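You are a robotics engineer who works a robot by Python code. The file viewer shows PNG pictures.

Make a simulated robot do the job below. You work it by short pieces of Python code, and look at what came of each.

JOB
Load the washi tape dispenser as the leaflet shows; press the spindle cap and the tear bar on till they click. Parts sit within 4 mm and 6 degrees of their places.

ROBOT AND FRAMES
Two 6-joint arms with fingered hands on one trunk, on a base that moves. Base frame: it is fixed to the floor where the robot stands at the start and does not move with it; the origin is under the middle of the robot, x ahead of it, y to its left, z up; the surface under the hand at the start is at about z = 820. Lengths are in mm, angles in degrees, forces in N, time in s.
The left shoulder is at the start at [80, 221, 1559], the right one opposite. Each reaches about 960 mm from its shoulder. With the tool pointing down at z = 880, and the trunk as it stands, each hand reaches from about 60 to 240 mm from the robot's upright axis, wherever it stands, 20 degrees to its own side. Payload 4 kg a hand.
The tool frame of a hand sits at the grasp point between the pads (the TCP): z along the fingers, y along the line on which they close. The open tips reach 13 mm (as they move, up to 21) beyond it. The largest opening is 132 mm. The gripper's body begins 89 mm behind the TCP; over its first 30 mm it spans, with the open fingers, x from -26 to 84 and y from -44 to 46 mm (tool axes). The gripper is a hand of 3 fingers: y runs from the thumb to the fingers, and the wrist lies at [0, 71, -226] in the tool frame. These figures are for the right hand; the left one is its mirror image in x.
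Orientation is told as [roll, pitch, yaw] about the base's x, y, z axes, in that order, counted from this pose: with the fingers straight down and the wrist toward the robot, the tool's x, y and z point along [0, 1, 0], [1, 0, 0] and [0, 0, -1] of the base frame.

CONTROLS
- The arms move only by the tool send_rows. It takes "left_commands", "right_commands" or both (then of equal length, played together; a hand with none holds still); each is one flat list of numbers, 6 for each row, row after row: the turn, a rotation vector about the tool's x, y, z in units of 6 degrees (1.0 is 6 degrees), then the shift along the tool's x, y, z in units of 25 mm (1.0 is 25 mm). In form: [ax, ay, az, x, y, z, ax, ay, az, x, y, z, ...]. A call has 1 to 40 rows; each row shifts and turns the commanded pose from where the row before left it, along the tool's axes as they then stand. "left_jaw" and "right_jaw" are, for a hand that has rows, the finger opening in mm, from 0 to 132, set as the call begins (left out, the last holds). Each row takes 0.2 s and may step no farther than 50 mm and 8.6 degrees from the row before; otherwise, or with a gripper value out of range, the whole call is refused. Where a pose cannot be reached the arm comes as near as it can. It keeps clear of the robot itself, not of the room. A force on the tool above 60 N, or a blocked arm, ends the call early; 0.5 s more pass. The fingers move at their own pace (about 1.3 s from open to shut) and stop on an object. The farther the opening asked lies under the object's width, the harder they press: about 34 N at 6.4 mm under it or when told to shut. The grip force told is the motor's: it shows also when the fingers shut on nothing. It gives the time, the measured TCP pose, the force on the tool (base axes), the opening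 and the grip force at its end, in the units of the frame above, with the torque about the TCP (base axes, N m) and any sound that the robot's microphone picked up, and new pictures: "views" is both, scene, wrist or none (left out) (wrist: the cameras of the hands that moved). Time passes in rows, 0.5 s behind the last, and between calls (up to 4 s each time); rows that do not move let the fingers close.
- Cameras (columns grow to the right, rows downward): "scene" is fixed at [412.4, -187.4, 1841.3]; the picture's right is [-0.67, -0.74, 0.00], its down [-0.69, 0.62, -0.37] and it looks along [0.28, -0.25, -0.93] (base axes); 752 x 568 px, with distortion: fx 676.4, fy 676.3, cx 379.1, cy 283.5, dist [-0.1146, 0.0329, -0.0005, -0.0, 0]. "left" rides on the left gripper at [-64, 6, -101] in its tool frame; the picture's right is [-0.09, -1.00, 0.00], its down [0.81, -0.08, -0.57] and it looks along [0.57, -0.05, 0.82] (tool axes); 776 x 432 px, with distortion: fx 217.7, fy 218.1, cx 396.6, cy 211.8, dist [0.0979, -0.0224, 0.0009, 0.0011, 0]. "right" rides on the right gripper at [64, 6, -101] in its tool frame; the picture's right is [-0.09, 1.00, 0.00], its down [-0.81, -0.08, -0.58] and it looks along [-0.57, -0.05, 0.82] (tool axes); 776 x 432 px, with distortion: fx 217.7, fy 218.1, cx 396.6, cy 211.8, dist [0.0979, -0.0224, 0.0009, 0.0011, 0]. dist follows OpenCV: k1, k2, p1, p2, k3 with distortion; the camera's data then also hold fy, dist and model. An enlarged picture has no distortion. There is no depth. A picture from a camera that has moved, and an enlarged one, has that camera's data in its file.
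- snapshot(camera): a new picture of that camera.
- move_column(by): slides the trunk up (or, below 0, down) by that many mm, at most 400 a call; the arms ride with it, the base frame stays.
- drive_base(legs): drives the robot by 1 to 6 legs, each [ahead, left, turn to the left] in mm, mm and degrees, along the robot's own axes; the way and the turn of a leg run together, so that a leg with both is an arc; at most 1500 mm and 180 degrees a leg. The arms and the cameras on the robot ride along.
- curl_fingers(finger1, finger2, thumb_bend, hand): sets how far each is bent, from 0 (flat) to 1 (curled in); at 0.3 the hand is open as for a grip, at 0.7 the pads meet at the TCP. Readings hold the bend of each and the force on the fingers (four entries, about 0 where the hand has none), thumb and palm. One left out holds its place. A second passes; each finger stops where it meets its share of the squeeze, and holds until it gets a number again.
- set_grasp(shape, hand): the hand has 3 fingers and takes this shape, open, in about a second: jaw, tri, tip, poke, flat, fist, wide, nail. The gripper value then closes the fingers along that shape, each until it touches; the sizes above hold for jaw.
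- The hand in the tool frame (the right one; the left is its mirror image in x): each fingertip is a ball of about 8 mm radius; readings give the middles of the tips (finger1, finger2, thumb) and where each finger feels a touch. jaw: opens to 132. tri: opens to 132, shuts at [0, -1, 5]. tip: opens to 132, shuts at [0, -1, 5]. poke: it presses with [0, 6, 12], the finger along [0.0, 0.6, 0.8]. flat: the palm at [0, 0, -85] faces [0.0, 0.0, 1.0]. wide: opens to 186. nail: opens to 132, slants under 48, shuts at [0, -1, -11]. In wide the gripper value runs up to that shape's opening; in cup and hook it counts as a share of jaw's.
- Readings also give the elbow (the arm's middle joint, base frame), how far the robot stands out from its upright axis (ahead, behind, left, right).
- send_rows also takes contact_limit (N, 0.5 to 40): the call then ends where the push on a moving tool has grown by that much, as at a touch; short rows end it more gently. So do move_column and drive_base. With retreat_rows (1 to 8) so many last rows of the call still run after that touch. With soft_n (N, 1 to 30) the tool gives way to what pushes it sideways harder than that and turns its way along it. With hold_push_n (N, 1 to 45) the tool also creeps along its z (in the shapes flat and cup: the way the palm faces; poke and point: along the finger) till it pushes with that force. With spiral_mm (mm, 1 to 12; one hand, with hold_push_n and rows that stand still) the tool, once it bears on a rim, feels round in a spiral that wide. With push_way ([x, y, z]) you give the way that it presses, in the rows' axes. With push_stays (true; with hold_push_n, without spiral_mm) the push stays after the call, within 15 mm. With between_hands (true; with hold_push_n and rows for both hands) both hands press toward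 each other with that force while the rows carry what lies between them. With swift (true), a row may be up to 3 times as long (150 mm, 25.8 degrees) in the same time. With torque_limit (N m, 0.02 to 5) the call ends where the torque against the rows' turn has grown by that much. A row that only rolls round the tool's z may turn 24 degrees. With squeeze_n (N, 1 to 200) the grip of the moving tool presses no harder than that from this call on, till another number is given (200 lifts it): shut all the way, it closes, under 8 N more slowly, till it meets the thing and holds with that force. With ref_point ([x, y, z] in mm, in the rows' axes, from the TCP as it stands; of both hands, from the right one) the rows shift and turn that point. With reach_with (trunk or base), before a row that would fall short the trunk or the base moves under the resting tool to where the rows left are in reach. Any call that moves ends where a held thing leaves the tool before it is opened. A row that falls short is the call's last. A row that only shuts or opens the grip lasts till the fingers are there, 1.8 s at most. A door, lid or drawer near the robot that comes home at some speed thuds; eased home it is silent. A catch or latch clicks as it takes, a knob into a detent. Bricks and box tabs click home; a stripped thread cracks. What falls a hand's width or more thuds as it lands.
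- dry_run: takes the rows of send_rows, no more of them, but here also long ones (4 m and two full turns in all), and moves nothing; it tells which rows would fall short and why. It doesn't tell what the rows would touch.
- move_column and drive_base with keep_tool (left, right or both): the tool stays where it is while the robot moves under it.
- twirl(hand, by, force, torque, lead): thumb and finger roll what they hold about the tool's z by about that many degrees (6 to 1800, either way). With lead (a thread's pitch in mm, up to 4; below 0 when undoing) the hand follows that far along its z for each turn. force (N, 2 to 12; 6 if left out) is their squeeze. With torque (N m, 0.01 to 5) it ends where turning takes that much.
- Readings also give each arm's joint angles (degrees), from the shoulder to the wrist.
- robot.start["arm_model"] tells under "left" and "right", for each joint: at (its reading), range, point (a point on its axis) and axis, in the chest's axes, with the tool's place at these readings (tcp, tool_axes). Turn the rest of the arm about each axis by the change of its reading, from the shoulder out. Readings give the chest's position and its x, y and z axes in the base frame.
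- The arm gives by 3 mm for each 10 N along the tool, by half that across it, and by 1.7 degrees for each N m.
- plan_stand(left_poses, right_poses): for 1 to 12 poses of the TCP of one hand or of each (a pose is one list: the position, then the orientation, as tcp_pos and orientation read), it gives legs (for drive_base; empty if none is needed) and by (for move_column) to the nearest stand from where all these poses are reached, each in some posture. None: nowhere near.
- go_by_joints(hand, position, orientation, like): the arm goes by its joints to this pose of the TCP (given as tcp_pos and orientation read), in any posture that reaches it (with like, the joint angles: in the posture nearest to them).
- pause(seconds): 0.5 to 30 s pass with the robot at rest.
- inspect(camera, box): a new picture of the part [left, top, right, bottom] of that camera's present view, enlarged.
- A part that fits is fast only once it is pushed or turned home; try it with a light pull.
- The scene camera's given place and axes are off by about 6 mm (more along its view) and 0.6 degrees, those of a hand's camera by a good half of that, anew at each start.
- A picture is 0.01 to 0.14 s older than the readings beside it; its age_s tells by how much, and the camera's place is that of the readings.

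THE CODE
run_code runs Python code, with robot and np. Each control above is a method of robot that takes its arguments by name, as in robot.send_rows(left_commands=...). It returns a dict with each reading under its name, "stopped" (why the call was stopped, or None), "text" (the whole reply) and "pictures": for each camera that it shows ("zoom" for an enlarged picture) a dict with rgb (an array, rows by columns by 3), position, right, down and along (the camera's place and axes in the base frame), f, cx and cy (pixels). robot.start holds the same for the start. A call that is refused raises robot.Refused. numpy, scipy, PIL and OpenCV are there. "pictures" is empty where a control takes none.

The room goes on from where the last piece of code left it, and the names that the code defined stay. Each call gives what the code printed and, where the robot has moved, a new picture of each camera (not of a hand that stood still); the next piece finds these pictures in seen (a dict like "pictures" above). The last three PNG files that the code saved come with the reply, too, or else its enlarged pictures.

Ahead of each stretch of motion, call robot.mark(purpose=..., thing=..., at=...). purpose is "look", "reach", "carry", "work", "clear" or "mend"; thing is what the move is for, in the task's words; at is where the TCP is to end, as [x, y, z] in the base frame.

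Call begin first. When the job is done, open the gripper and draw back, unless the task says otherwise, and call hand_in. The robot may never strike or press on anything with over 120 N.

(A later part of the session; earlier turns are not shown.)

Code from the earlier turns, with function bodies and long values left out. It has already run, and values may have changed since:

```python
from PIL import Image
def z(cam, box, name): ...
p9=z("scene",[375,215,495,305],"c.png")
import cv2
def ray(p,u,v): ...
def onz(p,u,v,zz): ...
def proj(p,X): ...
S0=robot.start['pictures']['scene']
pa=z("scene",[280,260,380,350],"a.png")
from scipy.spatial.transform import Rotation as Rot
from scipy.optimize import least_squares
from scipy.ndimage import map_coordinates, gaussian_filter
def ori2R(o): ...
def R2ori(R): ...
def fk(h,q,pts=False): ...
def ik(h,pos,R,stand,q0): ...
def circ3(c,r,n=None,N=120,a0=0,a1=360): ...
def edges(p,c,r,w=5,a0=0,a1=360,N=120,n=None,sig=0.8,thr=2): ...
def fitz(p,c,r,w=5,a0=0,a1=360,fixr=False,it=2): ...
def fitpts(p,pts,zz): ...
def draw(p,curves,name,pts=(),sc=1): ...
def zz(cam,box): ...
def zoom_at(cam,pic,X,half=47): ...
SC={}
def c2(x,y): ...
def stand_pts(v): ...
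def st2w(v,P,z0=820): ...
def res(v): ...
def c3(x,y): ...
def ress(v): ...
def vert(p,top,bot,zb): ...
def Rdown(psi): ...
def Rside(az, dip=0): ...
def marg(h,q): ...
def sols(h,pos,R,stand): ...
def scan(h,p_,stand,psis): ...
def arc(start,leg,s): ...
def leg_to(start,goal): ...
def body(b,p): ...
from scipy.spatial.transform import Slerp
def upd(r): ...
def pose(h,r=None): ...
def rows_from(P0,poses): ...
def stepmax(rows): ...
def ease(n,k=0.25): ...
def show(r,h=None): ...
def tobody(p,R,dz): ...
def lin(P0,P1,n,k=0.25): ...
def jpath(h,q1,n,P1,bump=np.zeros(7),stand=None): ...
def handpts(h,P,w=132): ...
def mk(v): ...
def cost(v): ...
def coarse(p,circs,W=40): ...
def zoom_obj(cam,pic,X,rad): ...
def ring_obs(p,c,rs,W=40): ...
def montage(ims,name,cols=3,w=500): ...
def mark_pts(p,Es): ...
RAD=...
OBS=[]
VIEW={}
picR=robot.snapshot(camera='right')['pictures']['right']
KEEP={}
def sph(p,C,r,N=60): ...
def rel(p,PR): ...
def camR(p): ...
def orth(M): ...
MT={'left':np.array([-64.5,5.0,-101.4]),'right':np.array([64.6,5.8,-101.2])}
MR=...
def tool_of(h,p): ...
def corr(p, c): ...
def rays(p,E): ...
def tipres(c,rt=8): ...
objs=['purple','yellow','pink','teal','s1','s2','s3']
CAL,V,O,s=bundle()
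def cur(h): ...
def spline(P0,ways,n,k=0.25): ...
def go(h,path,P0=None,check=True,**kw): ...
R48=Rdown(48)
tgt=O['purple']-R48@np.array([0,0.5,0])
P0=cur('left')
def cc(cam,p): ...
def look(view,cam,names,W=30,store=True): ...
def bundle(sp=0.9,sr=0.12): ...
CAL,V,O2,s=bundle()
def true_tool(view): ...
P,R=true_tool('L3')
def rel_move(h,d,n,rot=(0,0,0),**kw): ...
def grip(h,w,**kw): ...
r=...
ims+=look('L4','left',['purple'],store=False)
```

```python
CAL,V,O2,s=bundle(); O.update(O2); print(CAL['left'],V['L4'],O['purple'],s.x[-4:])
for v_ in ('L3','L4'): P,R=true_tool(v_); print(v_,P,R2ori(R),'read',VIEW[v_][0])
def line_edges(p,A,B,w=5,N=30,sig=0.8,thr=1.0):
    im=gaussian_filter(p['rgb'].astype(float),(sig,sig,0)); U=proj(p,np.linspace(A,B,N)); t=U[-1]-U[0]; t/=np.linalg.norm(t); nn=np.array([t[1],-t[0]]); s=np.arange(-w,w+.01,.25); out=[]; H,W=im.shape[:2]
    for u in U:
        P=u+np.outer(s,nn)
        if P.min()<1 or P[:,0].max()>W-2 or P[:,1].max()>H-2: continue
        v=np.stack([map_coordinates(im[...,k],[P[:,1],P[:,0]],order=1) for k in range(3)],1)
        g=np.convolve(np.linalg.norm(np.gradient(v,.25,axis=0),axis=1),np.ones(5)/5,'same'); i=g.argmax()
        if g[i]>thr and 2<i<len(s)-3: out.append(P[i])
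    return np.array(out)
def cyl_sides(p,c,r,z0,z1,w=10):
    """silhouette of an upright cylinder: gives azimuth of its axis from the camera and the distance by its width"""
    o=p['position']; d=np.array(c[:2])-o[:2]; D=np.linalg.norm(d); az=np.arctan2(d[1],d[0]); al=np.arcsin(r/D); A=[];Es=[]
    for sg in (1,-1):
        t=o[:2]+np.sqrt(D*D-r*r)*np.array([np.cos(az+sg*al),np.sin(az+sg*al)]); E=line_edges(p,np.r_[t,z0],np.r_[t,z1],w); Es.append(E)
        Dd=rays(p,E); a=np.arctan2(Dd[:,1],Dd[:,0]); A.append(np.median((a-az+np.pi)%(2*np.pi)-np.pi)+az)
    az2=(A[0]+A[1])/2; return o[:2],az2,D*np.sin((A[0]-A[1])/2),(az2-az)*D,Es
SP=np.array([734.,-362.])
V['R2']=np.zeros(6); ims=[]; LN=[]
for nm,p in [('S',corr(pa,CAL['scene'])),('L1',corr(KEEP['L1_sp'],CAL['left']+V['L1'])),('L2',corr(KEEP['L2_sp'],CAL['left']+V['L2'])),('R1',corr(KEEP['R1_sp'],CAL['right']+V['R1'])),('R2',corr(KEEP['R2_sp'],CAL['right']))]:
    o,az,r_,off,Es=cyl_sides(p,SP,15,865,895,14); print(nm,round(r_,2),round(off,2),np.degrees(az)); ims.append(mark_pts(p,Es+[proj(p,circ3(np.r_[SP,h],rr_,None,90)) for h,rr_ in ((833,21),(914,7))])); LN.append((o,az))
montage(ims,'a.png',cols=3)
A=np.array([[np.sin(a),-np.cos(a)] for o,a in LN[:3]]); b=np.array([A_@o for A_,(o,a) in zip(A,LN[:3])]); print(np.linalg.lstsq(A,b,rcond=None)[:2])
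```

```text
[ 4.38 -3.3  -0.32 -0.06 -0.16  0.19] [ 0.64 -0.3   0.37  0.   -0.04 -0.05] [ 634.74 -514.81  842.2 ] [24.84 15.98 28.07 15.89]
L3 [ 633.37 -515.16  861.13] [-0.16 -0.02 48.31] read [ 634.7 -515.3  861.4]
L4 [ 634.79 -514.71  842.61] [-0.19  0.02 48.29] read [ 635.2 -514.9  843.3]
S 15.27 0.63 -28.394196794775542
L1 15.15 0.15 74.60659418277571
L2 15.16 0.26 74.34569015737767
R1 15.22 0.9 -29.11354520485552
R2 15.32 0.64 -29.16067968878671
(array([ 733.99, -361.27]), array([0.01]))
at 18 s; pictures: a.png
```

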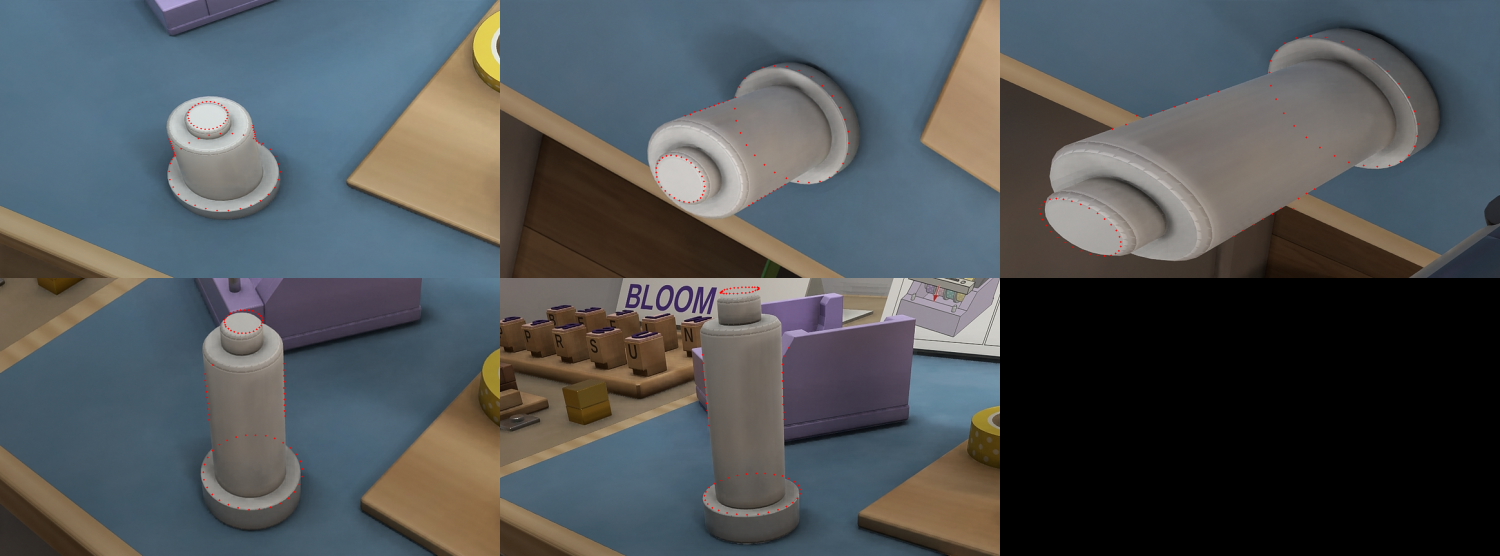

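```python
SP=np.array([734.0,-361.3])
def tcam(h,p):
    """picture with its camera placed in the tool frame"""
    q=dict(p); C=MR[h]@Rot.from_rotvec(np.radians(CAL[h][3:])).as_matrix(); q['position']=MT[h]+MR[h]@CAL[h][:3]; q['right'],q['down'],q['along']=C.T; return q
def wcam(h,p,P):
    q=tcam(h,p); q['position']=P[0]+P[1]@q['position']
    for k in('right','down','along'): q[k]=P[1]@q[k]
    return q
def held_ring(radii,z0=0.3,c0=(0,1.5),p=None,ret=False):
    p=p or zz('left',[300,145,470,240+15]); q=tcam('left',p); c=np.array([c0[0],c0[1],z0]); n=np.array([0,0,1.])
    d=coarse(q,[(c,r_,0,360,None) for r_ in radii],25); c=onz(q,*(proj(q,c)[0]+d),z0)
    for w in (5,3):
        Es=[edges(q,c,r_,w,n=n) for r_ in radii]
        def f(v):
            nn=np.array([v[3],v[4],1.]); out=[]
            for E,r_ in zip(Es,radii):
                D=rays(q,E); X=q['position']+D*(((v[:3]-q['position'])@nn)/(D@nn))[:,None]; out.append(np.linalg.norm(X-v[:3],axis=1)-r_)
            return np.concatenate(out)
        s=least_squares(f,np.r_[c,n[:2]],loss='cauchy',f_scale=0.05); c=s.x[:3]; n=np.array([s.x[3],s.x[4],1.])
    print('held ring centre',c,'tilt',np.degrees(n[:2]),'res',np.median(np.abs(s.fun)).round(3))
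    return c,n,mark_pts(q,Es)
hc,hn,im=held_ring((24.84,15.98))
EST={'left':true_tool('L4')}
def curve(P0,P1,ctrl,n,k=0.25):
    """Bezier from P0 to P1 with control points, even pace with easing"""
    C=np.array([P0[0]]+list(ctrl)+[P1[0]],float); t=np.linspace(0,1,400); from scipy.special import comb
    m=len(C)-1; B=sum(comb(m,i)*np.outer(t**i*(1-t)**(m-i),C[i]) for i in range(m+1)); d=np.r_[0,np.cumsum(np.linalg.norm(np.diff(B,axis=0),axis=1))]; d/=d[-1]
    sl=Slerp([0,1],Rot.from_matrix([P0[1],P1[1]])); out=[]
    for s in ease(n,k):
        s=min(s,1); u=np.clip((s-0.12)/0.8,0,1); out.append((np.array([np.interp(s,d,B[:,i]) for i in range(3)]),sl(u).as_matrix()))
    return out
def mv(h,path,**kw):
    rows=rows_from(EST[h],path)+[0.]*6*kw.pop('hold',0); sm=stepmax(rows); assert sm[0]<8.6 and sm[1]<50,sm
    t=robot.dry_run(**{h+'_commands':rows})['text']
    if not t.startswith('every'): raise RuntimeError(t)
    jaw=kw.pop('jaw',None)
    if jaw is not None: kw[h+'_jaw']=jaw
    r=upd(robot.send_rows(**{h+'_commands':rows},**kw)); show(r,h)
    EST[h]=path[-1] if not r['stopped'] else avgpose(h)
    return r
def avgpose(h):
    a=cur(h); b=pose(h); return (a[0]+b[0])/2,orth(a[1]+b[1])
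RS=Rdown(44)
def over_spindle(hc,zt):
    T=np.r_[SP,0]-RS@np.array([hc[0],hc[1],0]); T[2]=zt; return T,RS
P0=EST['left']; P1=over_spindle(hc,934)
path=curve(P0,P1,[P0[0]+[0,0,70],P0[0]+[10,15,125],P1[0]+[-10,-15,35]],11)
print([np.round(p[0]).tolist() for p in path])
robot.mark(purpose='carry',thing='purple roll',at=[734,-361,850])
r=mv('left',path)
hc,hn,im=held_ring((24.84,15.98)); pR=zz('right',[330,55,490,144]); Image.fromarray(im).save('a.png'); Image.fromarray(pR['rgb']).save('b.png')
```

```text
held ring centre [-0.31  1.15 -0.18] tilt [ 0.19 -1.15] res 0.032
[[635.0, -515.0, 852.0], [636.0, -513.0, 872.0], [640.0, -507.0, 899.0], [648.0, -494.0, 922.0], [661.0, -475.0, 939.0], [675.0, -452.0, 949.0], [690.0, -429.0, 954.0], [705.0, -405.0, 955.0], [720.0, -382.0, 950.0], [730.0, -367.0, 941.0], [733.0, -362.0, 934.0]]
stopped: None t 21.2
left [735.0, -361.9, 933.8] [0.1, -0.1, 43.9] F [-0.3, -0.4, 0.0] T [0.0, 0.0, 0.02] w 43.4 g 11.7 
   tips [[-12.2, 29.7, 4.7], [10.9, 29.8, 4.9], [-0.5, -30.7, 3.9]] ff [6.1, 6.1, 0.0, 0.0, 11.7, 0.2] q [-12.8, -8.5, 0.0, 127.7, 30.3, -91.4, 137.0]
  | left joints allow a turn about the tool's z of: [40.0, -30.0]
  | robot x, y, heading: [525.1, -9.7, -72.0]
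  | chest position: [523.8, -9.3, 1403.1]
held ring centre [-0.5   0.74 -0.04] tilt [ 1.4  -0.77] res 0.025
at 21 s; pictures: scene, left, a.png, b.png
```

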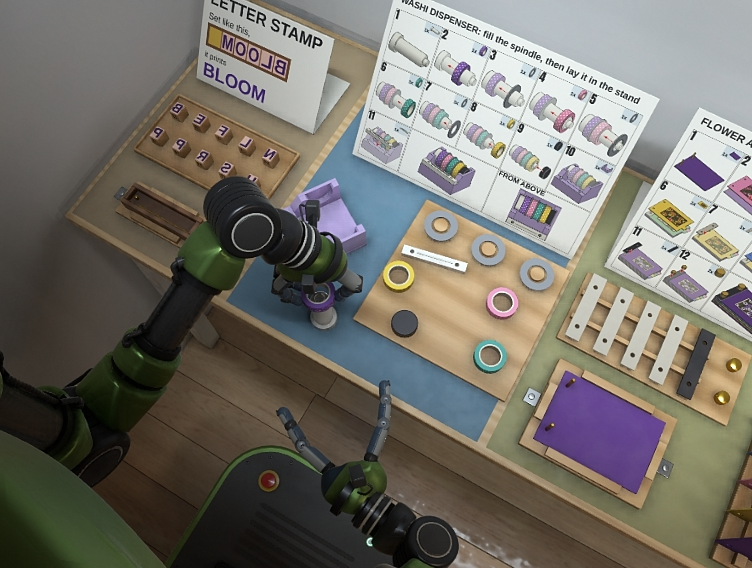

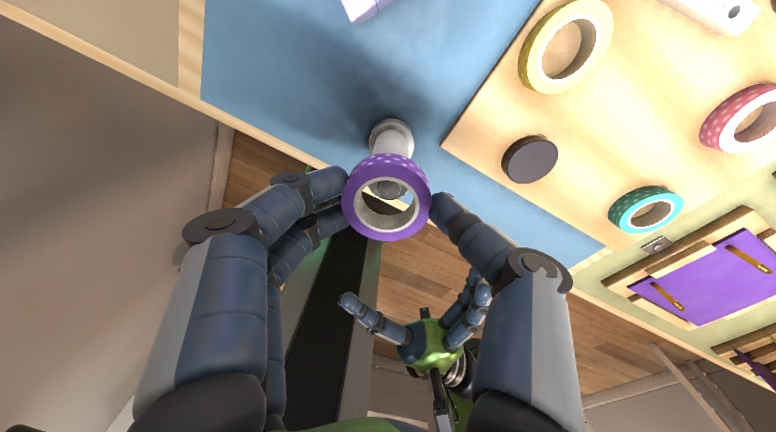

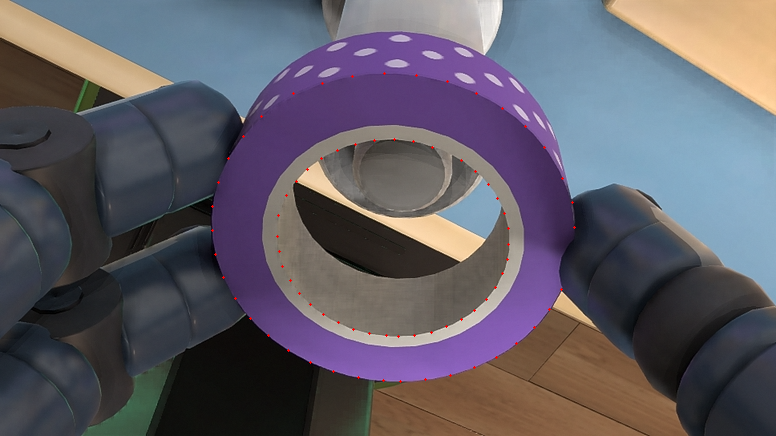

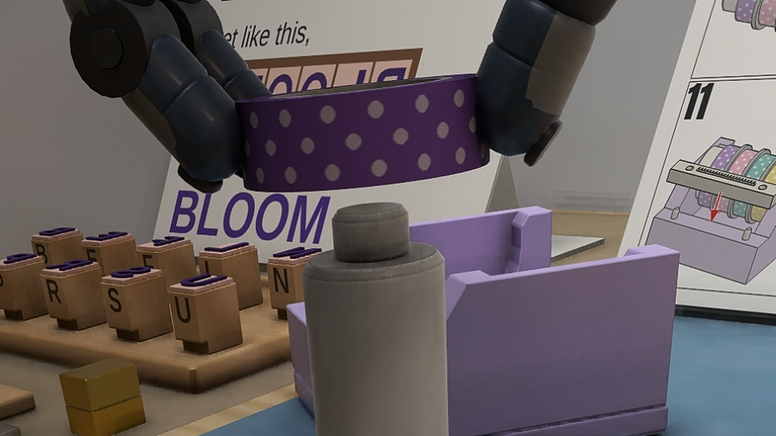

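```python
def pnp(names,W=25,h='left'):
    """tool pose from rings that lie still"""
    pic=robot.snapshot(camera=h)['pictures'][h]; P0=EST[h]; D=[]; ims=[]
    for n_ in names:
        p=zoom_obj(h,wcam(h,pic,P0),O[n_],RAD[n_][0]+8); o=ring_obs(wcam(h,p,P0),O[n_],RAD[n_],W); D+=[(p,n_,RAD[n_][k],a[4]) for k,a in enumerate(o)]; ims.append(mark_pts(p,[a[4] for a in o]))
    def mkp(v): return P0[0]+v[:3],Rot.from_rotvec(np.radians(v[3:])).as_matrix()@P0[1]
    def f(v):
        out=[]
        for p,n_,r_,E in D:
            q=wcam(h,p,mkp(v)); Dd=rays(q,E[::2]); X=q['position']+Dd*((O[n_][2]-q['position'][2])/Dd[:,2])[:,None]; out.append((np.linalg.norm(X[:,:2]-O[n_][:2],axis=1)-r_)/0.15)
        d=np.concatenate(out); d=np.sign(d)*np.sqrt(np.log1p(d*d)); return np.r_[d,v[:3]/1.5,v[3:]/0.15]
    s=least_squares(f,np.zeros(6)); print('pnp shift',s.x,'cost',round(s.cost,1)); return mkp(s.x),ims
for n_ in ('yellow','purple','pink','teal'): RAD[n_]=(24.84,15.98)
for n_ in ('s1','s2','s3'): RAD[n_]=(28.07,15.89)
Pv,ims=pnp(['yellow','teal','pink'])
print('tool',Pv[0],R2ori(Pv[1]),'roll centre',Pv[0]+Pv[1]@(hc+[0,0,7.5]*1),'spindle',SP)
ps=zz('left',[325,112,455,212]); q=wcam('left',ps,Pv)
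draw(q,[circ3(np.r_[SP,914],6.7,None,30),circ3(np.r_[SP,833],21,None,40),circ3(np.r_[SP,902.5],15.15,None,40)],'a.png',sc=2)
qR=corr(pR,CAL['right'])
a=cyl_sides(qR,SP,15.15,875,898,8); b=cyl_sides(qR,SP,24.84,921,926,8); print('right cam: shaft',a[2:4],'roll',b[2:4])
Image.fromarray(mark_pts(qR,a[4]+b[4])).save('b.png')
```

```text
pnp shift [ 0.99  0.41  0.66  0.08 -0.03  0.04] cost 14.2
tool [ 733.95 -361.46  934.66] [ 0.04 -0.07 44.04] roll centre [ 734.83 -361.3   927.2 ] spindle [ 734.  -361.3]
right cam: shaft (np.float64(15.09211714398029), np.float64(-0.2221475652646132)) roll (np.float64(24.571736443965523), np.float64(-0.49063582112788645))
at 21 s; pictures: a.png, b.png
```

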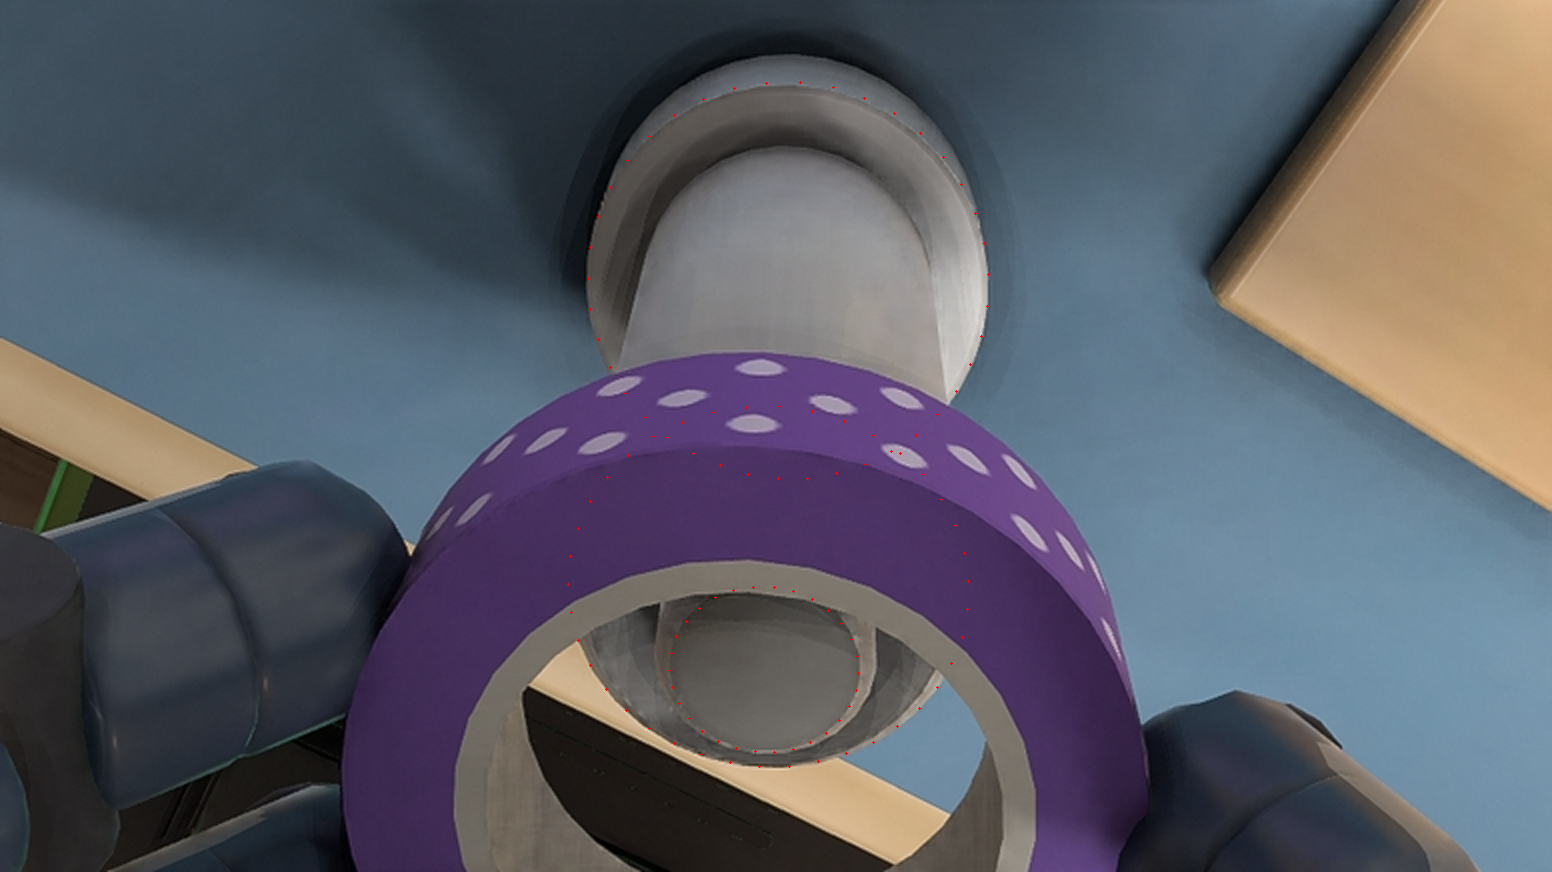

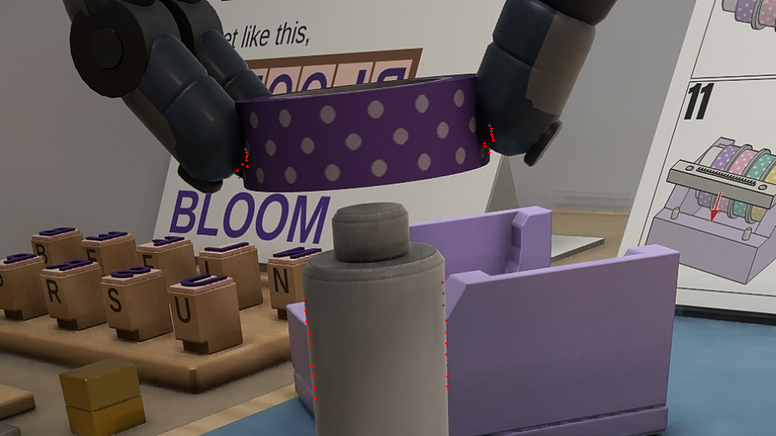

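```python
EST['left']=Pv
def thread(hc,hn,th,zend,lim=3,n=10):
    mid=hc+hn*th/2; P0=EST['left']; T=np.r_[SP,0]-RS@np.array([mid[0],mid[1],0])
    A=T.copy(); A[2]=P0[0][2]-6; B=T.copy(); B[2]=zend
    path=[(A,RS)]+[(A+(B-A)*s,RS) for s in np.arange(1,n+1)/n]
    return mv('left',path,contact_limit=lim)
r=thread(hc,hn,15,847.0)
pR=zz('right',[320,100,500,200]); Image.fromarray(pR['rgb']).save('b.png')
```

```text
stopped: stopped in row 11 (left hand): the force on the tool changed by as much as was asked; the commanded pose now lies on the row's line, as far along as the tool got t 25.6
left [734.6, -362.5, 849.2] [0.1, -0.2, 43.9] F [0.3, -0.1, -0.4] T [0.01, 0.0, -0.02] w 43.4 g 12.4 
   tips [[-12.2, 29.7, 4.7], [10.9, 29.8, 4.9], [-0.5, -30.7, 3.9]] ff [6.2, 6.3, 0.0, 0.0, 11.9, 0.1] q [-13.1, -12.0, 0.0, 116.1, 30.8, -78.3, 129.5]
  | left joints allow a turn about the tool's z of: [50.0, -30.0]
  | robot x, y, heading: [525.1, -9.7, -72.0]
  | chest position: [523.8, -9.2, 1403.0]
  | stopped in row 11 (left hand): the force on the tool changed by as much as was asked; the commanded pose now lies on the row's line, as far along as the tool got
at 26 s; pictures: scene, left, b.png
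```

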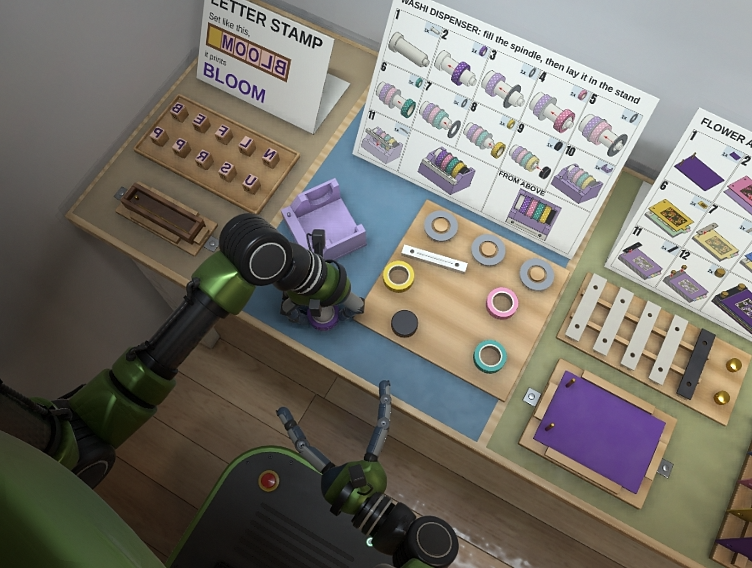

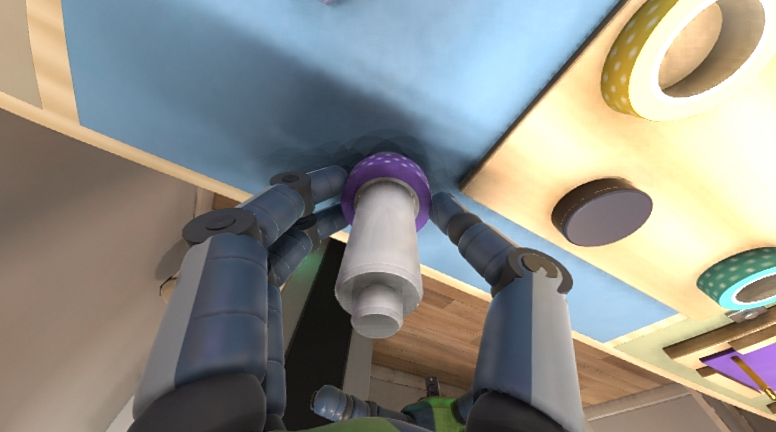

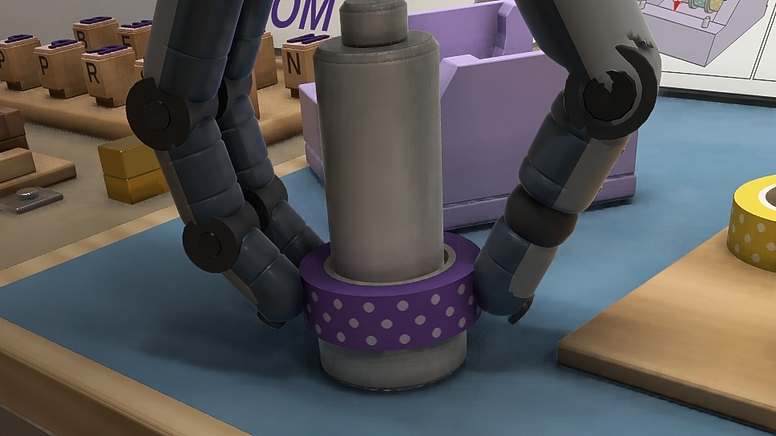

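```python
Sc=corr(S0,CAL['scene']); ZT=821.0
A=onz(Sc,354,154,ZT); B=onz(Sc,569,259,ZT); t_=(A-B)/np.linalg.norm(A-B); m_=np.array([t_[1],-t_[0],0]); print(A,B,m_)
qR1=corr(picR,CAL['right']+V['R1'])
print('bl from right cam',onz(qR1,452,181,ZT))
o,d=ray(qR1,494,53); X=o+d*((A-o)@t_)/(d@t_); print('top left',X,(X-A)@m_,np.degrees(np.arctan2((X-A)@m_,X[2]-ZT)))
# triangulate '1' panel corner / top right
def tri(obs):
    M=np.zeros((3,3)); b=np.zeros(3)
    for p,uv in obs: o,d=ray(p,*uv); N=np.eye(3)-np.outer(d,d); M+=N; b+=N@o
    return np.linalg.solve(M,b)
X=tri([(qR1,(487,90)),(Sc,(386,58))]); print(X,(X-A)@m_)
X=tri([(qR1,(497,75)),(Sc,(398,15))]); print(X,(X-A)@m_,np.degrees(np.arctan2((X-A)@m_,X[2]-ZT)))
for n_ in('s1','s2','s3'): print(n_,(A-O[n_])@m_)
print('bar',[onz(corr(p9,CAL['scene']),*uv,837) for uv in [(184,187),(165,240),(579,304),(562,358),(232,229),(512,313)]])
```

```text
[ 934.94 -599.76  821.  ] [ 541.26 -733.99  821.  ] [ 0.32 -0.95  0.  ]
bl from right cam [ 935.12 -604.77  821.  ]
top left [ 983.16 -741.17 1084.37] 149.4136342647171 29.567319853800136
[ 927.01 -671.19 1024.66] 65.05587820288164
[ 964.55 -732.7  1043.72] 135.3812906080411 31.293673911547106
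s1 59.91384846043468
s2 60.61740367624326
s3 61.21782143275005
bar [array([ 739.15, -540.43,  837.  ]), array([ 731.16, -526.29,  837.  ]), array([ 645.69, -594.48,  837.  ]), array([ 637.73, -580.41,  837.  ]), array([ 721.78, -541.58,  837.  ]), array([ 655.51, -579.64,  837.  ])]
at 26 s; pictures: none, as the robot has not moved
```

```python
print(O)
def release_and_reach(name,thing,psi,ztcp,jaw,zclear=940,n=14,yoff=1.0):
    R=Rdown(psi); T=O[name]-R@np.array([0,yoff,0]); T[2]=ztcp
    P0=EST['left']; up=P0[0].copy(); up[2]=max(zclear-12,P0[0][2]+8)
    robot.mark(purpose='clear',thing='spindle',at=[float(x) for x in up])
    grip('left',jaw)
    robot.mark(purpose='reach',thing=thing,at=[float(x) for x in T])
    nu=max(1,int(np.ceil((up[2]-P0[0][2])/28))); rise=[(P0[0]+(up-P0[0])*s,P0[1]) for s in (np.arange(1,nu+1)/nu)**1.3]
    H=T+[0,0,22]
    path=curve((up,P0[1]),(H,R),[up+[0,0,45],np.r_[H[:2],zclear+15]+0.25*np.r_[(up-H)[:2],0],H+[0,0,50]],n-5,k=0.12)
    path=rise+path+[(T+[0,0,8],R),(T+[0,0,2],R),(T,R)]
    print([np.round(p[0]).astype(int).tolist() for p in path])
    return mv('left',path)
r=release_and_reach('s1','first spacer',44,843.6,68)
def target_in_tool(radii,z0):
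    p=zz('left',[295,140,480,243+15]); return held_ring(radii,z0,p=p)
hc,hn,im=target_in_tool(RAD['s1'],3.4); Image.fromarray(im).save('a.png')
pR=zz('right',[320,94,500,194]); Image.fromarray(pR['rgb']).save('b.png')
```

```text
{'purple': array([ 634.74, -514.81,  842.2 ]), 'yellow': array([ 703.99, -494.93,  842.2 ]), 'pink': array([ 559.75, -586.98,  842.2 ]), 'teal': array([ 510.56, -509.75,  842.2 ]), 's1': array([ 723.78, -608.45,  840.23]), 's2': array([ 639.89, -636.31,  840.23]), 's3': array([ 556.13, -664.24,  840.23]), 'cap': array([ 638.78, -448.23,  841.28])}
stopped: None t 27.4
left [734.6, -362.0, 848.8] [0.1, -0.1, 43.9] F [-0.6, -0.1, -0.5] T [0.01, 0.0, -0.01] w 67.1 g 0.0 
   tips [[-11.2, 41.9, 5.1], [11.9, 42.3, 4.5], [-0.4, -42.7, 3.8]] ff [0.0, 0.0, 0.1, 0.0, 0.0, 0.0] q [-13.0, -12.1, 0.0, 116.1, 30.9, -78.3, 129.4]
  | left joints allow a turn about the tool's z of: [60.0, -30.0]
  | robot x, y, heading: [525.1, -9.7, -72.0]
  | chest position: [523.7, -9.1, 1403.1]
[[734, -362, 868], [734, -362, 896], [734, -362, 928], [733, -375, 944], [732, -410, 952], [730, -445, 952], [729, -481, 948], [727, -516, 941], [726, -549, 930], [724, -581, 913], [723, -604, 887], [723, -609, 866], [723, -609, 852], [723, -609, 846], [723, -609, 844]]
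stopped: None t 31.0
left [721.5, -610.5, 843.5] [0.1, -0.2, 43.9] F [-0.5, 0.7, 0.4] T [0.01, 0.04, 0.01] w 67.2 g 0.1 
   tips [[-11.2, 41.9, 5.1], [11.9, 42.3, 4.5], [-0.4, -42.7, 3.8]] ff [0.0, 0.0, 0.0, 0.0, 0.0, 0.1] q [-16.8, 26.5, 0.0, 67.5, 30.9, -67.7, 127.3]
  | left joints allow a turn about the tool's z of: [80.0, -30.0]
  | robot x, y, heading: [525.1, -9.7, -72.0]
  | chest position: [522.7, -9.7, 1402.2]
held ring centre [-0.66  2.46  2.87] tilt [-0.03 -0.02] res 0.03
at 31 s; pictures: scene, left, a.png, b.png
```

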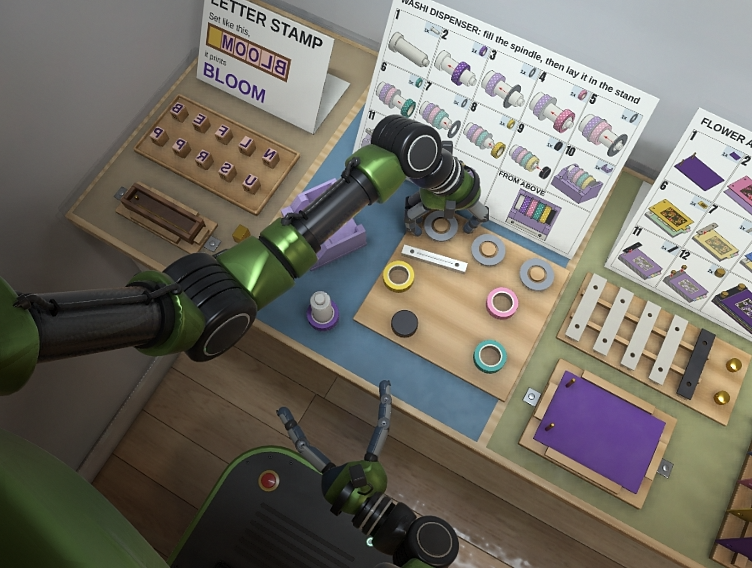

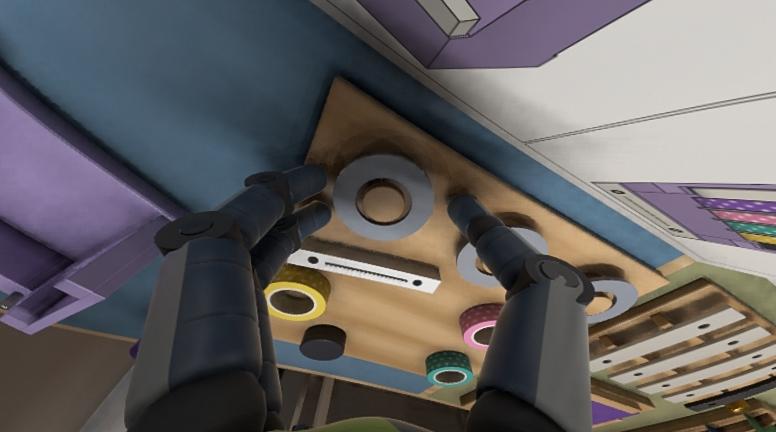

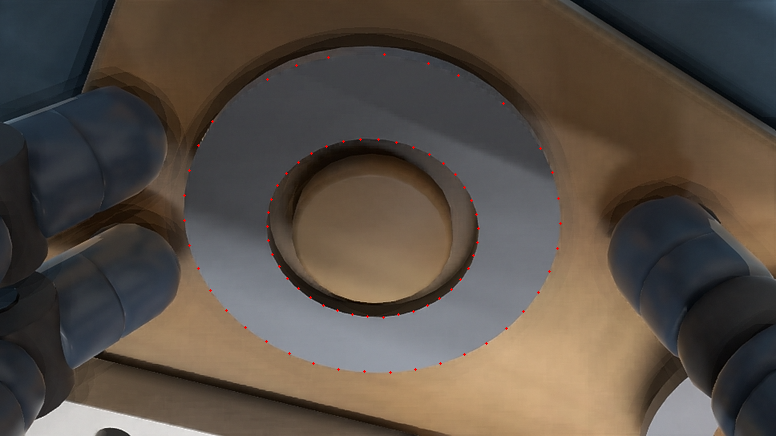

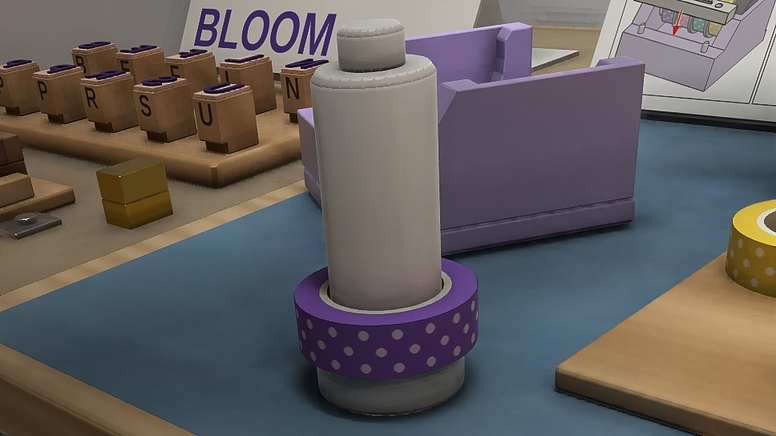

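```python
def locate(name,hc):
    R=EST['left'][1]; T=O[name]-R@hc; print('est shift',T-EST['left'][0]); EST['left']=(T,R)
locate('s1',hc)
r=grip('left',0,squeeze_n=10)
hc,hn,im=target_in_tool(RAD['s1'],3.0)
def carry(hc,th,thing,zend,n=13):
    P0=EST['left']; P1=over_spindle(hc,914+4+th+hc[2]); d=np.r_[(P1[0]-P0[0])[:2],0]; d/=np.linalg.norm(d)
    lift=(P0[0]+[0,0,7],P0[1]); lift2=(P0[0]+[0,0,20],P0[1])
    path=[lift,lift2]+curve(lift2,P1,[lift2[0]+[0,0,55],np.r_[P0[0][:2],P1[0][2]+40]+d*25,P1[0]-d*25+[0,0,32]],n-2,k=0.2)
    print([np.round(p[0]).astype(int).tolist() for p in path])
    robot.mark(purpose='carry',thing=thing,at=[734,-361,zend]); return mv('left',path)
if abs(hn[0])<0.06 and abs(hn[1])<0.06:
    r=carry(hc,3,'first spacer',854)
    hc,hn,im=target_in_tool(RAD['s1'],3.0)
    pR=zz('right',[330,55,490,144]); Image.fromarray(pR['rgb']).save('b.png')
Image.fromarray(im).save('a.png')
```

```text
est shift [-1.51 -0.54 -0.5 ]
stopped: None t 32.6
left [721.6, -610.7, 843.1] [0.2, -0.2, 43.9] F [0.4, 0.8, -0.5] T [0.01, 0.02, 0.01] w 40.1 g 9.8 
   tips [[-12.7, 27.4, 3.5], [12.6, 25.7, 4.2], [0.2, -24.6, 1.5]] ff [1.3, 1.5, 0.0, 0.0, 2.0, 0.0] q [-16.8, 26.5, 0.0, 67.3, 30.9, -67.7, 127.2]
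  | left joints allow a turn about the tool's z of: [80.0, -30.0]
  | robot x, y, heading: [525.1, -9.7, -72.0]
  | chest position: [522.7, -9.7, 1402.2]
held ring centre [-0.63 -1.29  2.57] tilt [-0.38 -0.23] res 0.111
[[722, -610, 850], [722, -610, 863], [722, -609, 875], [722, -602, 900], [723, -580, 923], [725, -551, 936], [726, -520, 943], [728, -489, 946], [729, -457, 947], [731, -426, 944], [733, -394, 939], [734, -369, 931], [734, -360, 924]]
stopped: stopped in row 4 (left hand): the held thing left the tool; the commanded pose is now the measured one t 33.9
left [721.9, -609.9, 862.3] [0.2, -0.2, 43.9] F [0.1, -0.2, 0.8] T [-0.01, -0.01, -0.02] w 13.7 g 0.2 
   tips [[-11.8, 14.5, 5.4], [11.5, 14.6, 4.9], [0.0, -15.0, 3.9]] ff [0.0, 0.1, 0.0, 0.1, 0.0, 0.1] q [-16.8, 26.5, 0.0, 70.9, 30.2, -70.7, 129.1]
  | left joints allow a turn about the tool's z of: [90.0, -30.0]
  | robot x, y, heading: [525.1, -9.7, -72.0]
  | chest position: [522.7, -9.9, 1402.2]
  | stopped in row 4 (left hand): the held thing left the tool; the commanded pose is now the measured one
held ring centre [-1.1   4.56  2.37] tilt [0.34 3.37] res 0.137
at 34 s; pictures: scene, left, b.png, a.png
```

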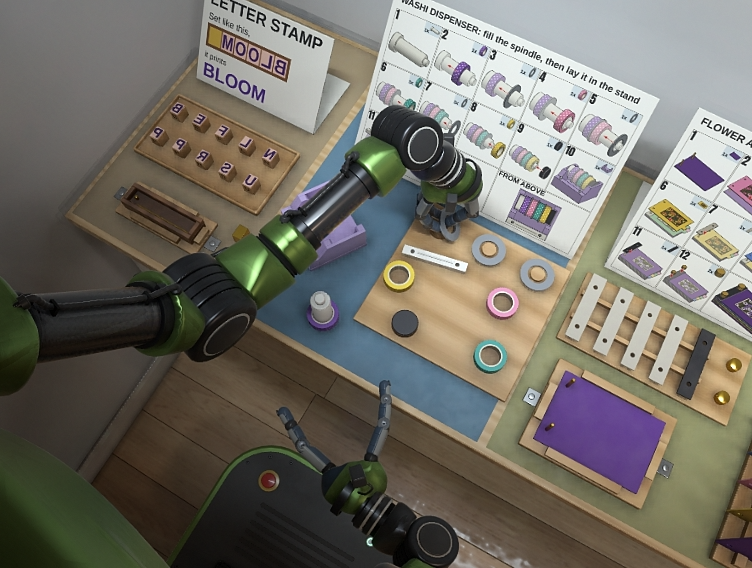

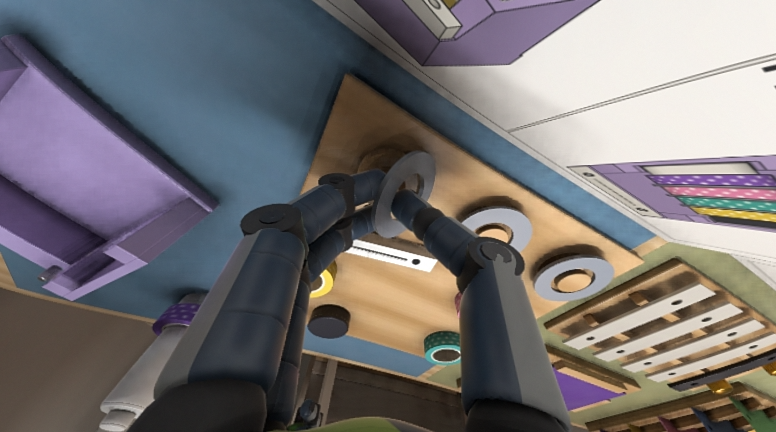

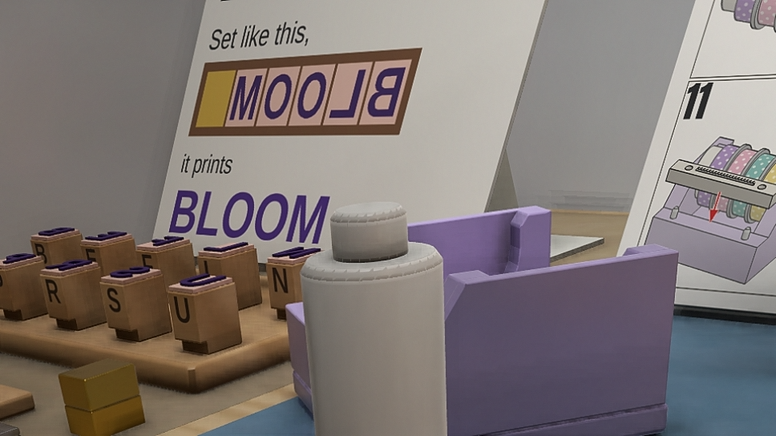

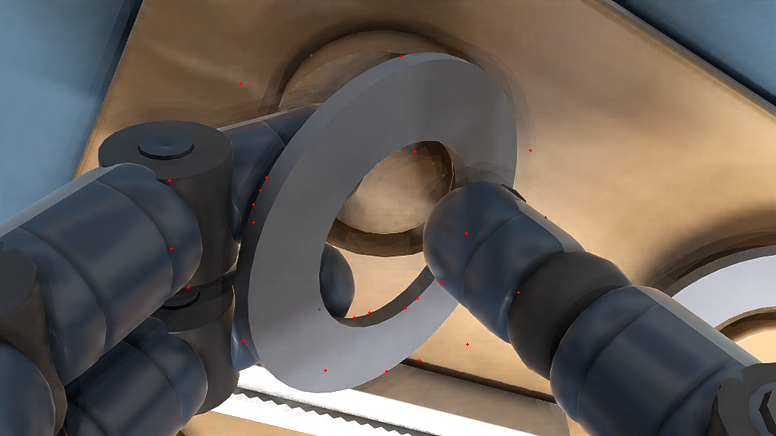

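```python
pA=zz('left',[300,130,490,245]); pB=zz('scene',[385,175,505,265]); pC=zz('right',[490,85,620,157])
Image.fromarray(cv2.resize(pA['rgb'],None,fx=1.6,fy=1.6)).save('a.png'); Image.fromarray(pB['rgb']).save('b.png'); Image.fromarray(cv2.resize(pC['rgb'],None,fx=1.6,fy=1.6)).save('c.png')
print(r['text'])
```

```text
time: 33.9
left_tcp_pos: [721.9, -609.9, 862.3]
left_orientation: [0.2, -0.2, 43.9]
left_force: [0.1, -0.2, 0.8]
left_torque: [-0.01, -0.01, -0.02]
left_width: 13.7
left_gripper_force: 0.2
left_shape: jaw
left_bend: [0.66, 0.66, 0.66]
left_finger forces: [0.0, 0.1, 0.0, 0.1, 0.0, 0.1]
left_fingertips: [[-11.8, 14.5, 5.4], [11.5, 14.6, 4.9], [0.0, -15.0, 3.9]]
left_joint angles: [-16.8, 26.5, 0.0, 70.9, 30.2, -70.7, 129.1]
left_elbow: [761.4, -217.5, 1084.1]
right_tcp_pos: [607.0, -280.6, 884.5]
right_orientation: [89.8, -0.1, -118.0]
right_force: [0.1, 0.1, 0.7]
right_torque: [0.03, 0.04, -0.01]
right_width: 132.0
right_gripper_force: 0.0
right_shape: jaw
right_bend: [0.3, 0.3, 0.3]
right_finger forces: [0.1, 0.0, 0.0, 0.1, 0.0, 0.0]
right_fingertips: [[11.7, 74.1, 4.8], [-11.6, 73.7, 4.4], [0.4, -74.6, 4.2]]
right_joint angles: [-5.7, -36.7, 0.0, 98.6, 95.5, -79.4, -28.5]
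right_elbow: [259.4, 22.9, 1080.1]
left joints allow a turn about the tool's z of: [90.0, -30.0]
trunk travel left (down, up): [-655.0, 185.0]
robot x, y, heading: [525.1, -9.7, -72.0]
stands out: [716.0, 290.0, 310.0, 300.0]
chest position: [522.7, -9.9, 1402.2]
chest axes: [[0.313, -0.9498, -0.0015], [0.9498, 0.313, 0.0004], [0.0001, -0.0016, 1.0]]
stopped in row 4 (left hand): the held thing left the tool; the commanded pose is now the measured one
at 34 s; pictures: a.png, b.png, c.png
```

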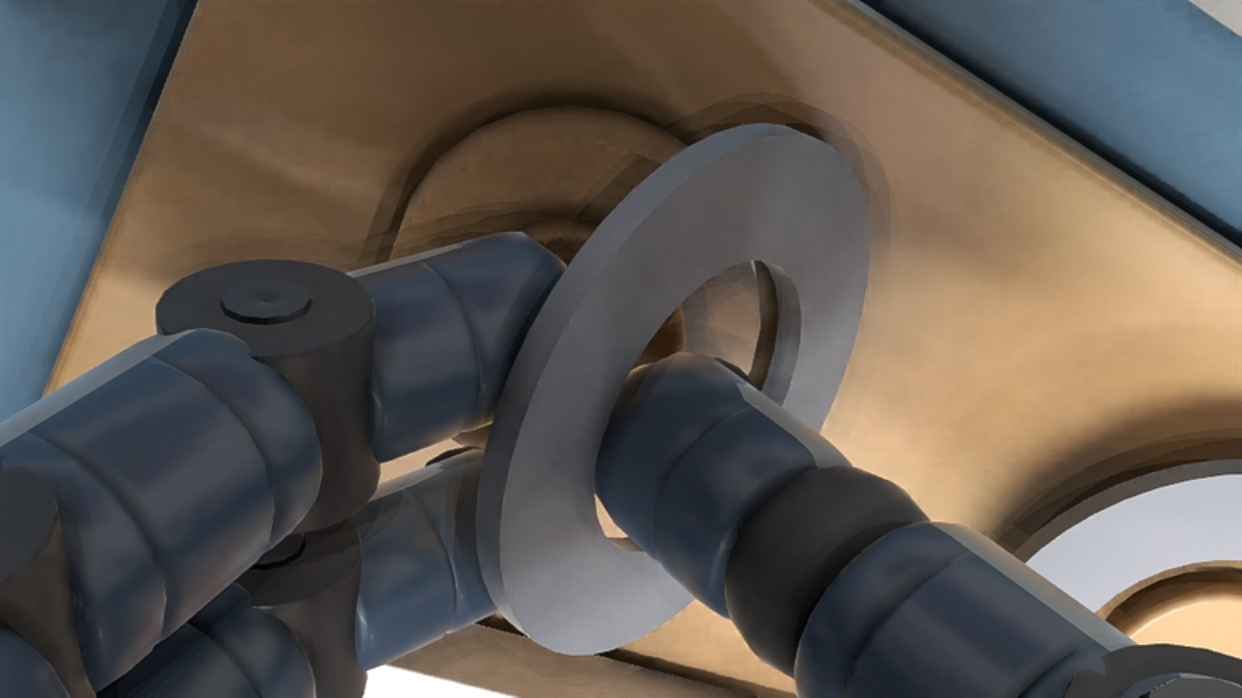

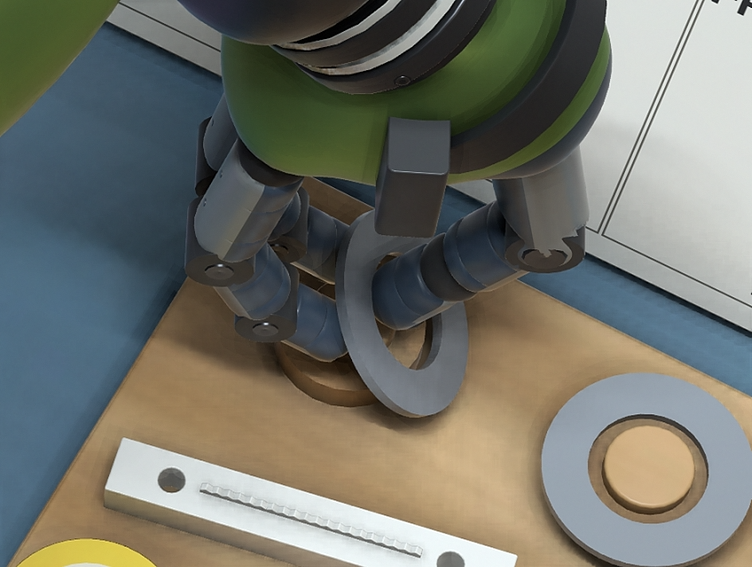

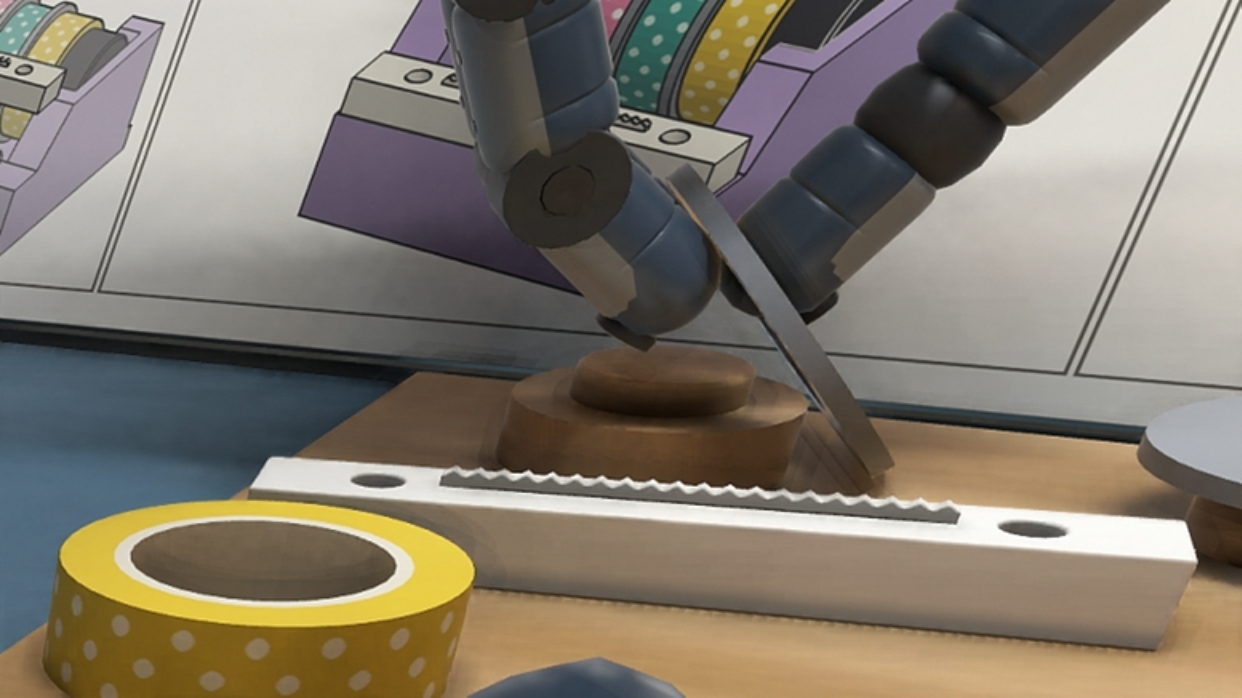

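```python
Pv,ims=pnp(['teal','s3'])
EST['left']=Pv; print(Pv[0],R2ori(Pv[1]))
qA=tcam('left',pA)
outer=np.array([(782,133),(700,180),(610,280),(540,400),(505,510),(502,600),(535,645),(590,654),(660,625),(835,410),(865,300),(868,220),(840,155)])/1.6
inner=np.array([(770,261),(720,278),(670,320),(635,370),(597,490),(605,535),(635,551),(790,370),(801,315),(793,280)])/1.6
def f(v):
    n=np.array([v[3],v[4],1.]); out=[]
    for E,r_ in ((outer,28.07),(inner,15.89)):
        D=rays(qA,E); X=qA['position']+D*(((v[:3]-qA['position'])@n)/(D@n))[:,None]; out.append(np.linalg.norm(X-v[:3],axis=1)-r_)
    return np.concatenate(out)
s=least_squares(f,[0,-10,10,0,1.2],loss='soft_l1',f_scale=0.3); c=s.x[:3]; n=np.array([s.x[3],s.x[4],1.]); n/=np.linalg.norm(n)
print('top face centre (tool)',c,'normal',n,'tilt',np.degrees(np.arccos(n[2])),np.abs(s.fun).max())
C=circ3(c+3*n,28.07,n,72); print('lowest',C[C[:,2].argmax()],'highest',C[C[:,2].argmin()])
ped=Pv[1].T@(O['s1']-Pv[0]); print('spacer home (top centre) in tool',ped)
W=lambda X:Pv[0]+np.atleast_2d(X)@Pv[1].T
cur_=[W(circ3(c,28.07,n,50)),W(circ3(c,15.89,n,40)),circ3(O['s1']-[0,0,3],20,None,40),circ3(O['s1']-[0,0,13],20,None,40),circ3(O['s1']+[0,0,2],12,None,30)]
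draw(corr(pC,CAL['right']),cur_,'c.png',sc=1.6); draw(corr(pB,CAL['scene']),cur_,'b.png'); draw(wcam('left',pA,Pv),cur_,'a.png',sc=1.6)
```

```text
pnp shift [-0.23  0.98  0.01 -0.19 -0.03  0.22] cost 17.1
[ 721.81 -609.08  863.29] [ 0.02 -0.06 44.16]
top face centre (tool) [  1.2  -12.39  13.26] normal [-0.05  0.75  0.65] tilt 49.10869085148858 1.7327769280614334
lowest [  2.31 -28.46  36.44] highest [-0.23  8.2  -6.  ]
spacer home (top centre) in tool [-0.92  1.83 23.06]
at 34 s; pictures: c.png, b.png, a.png
```

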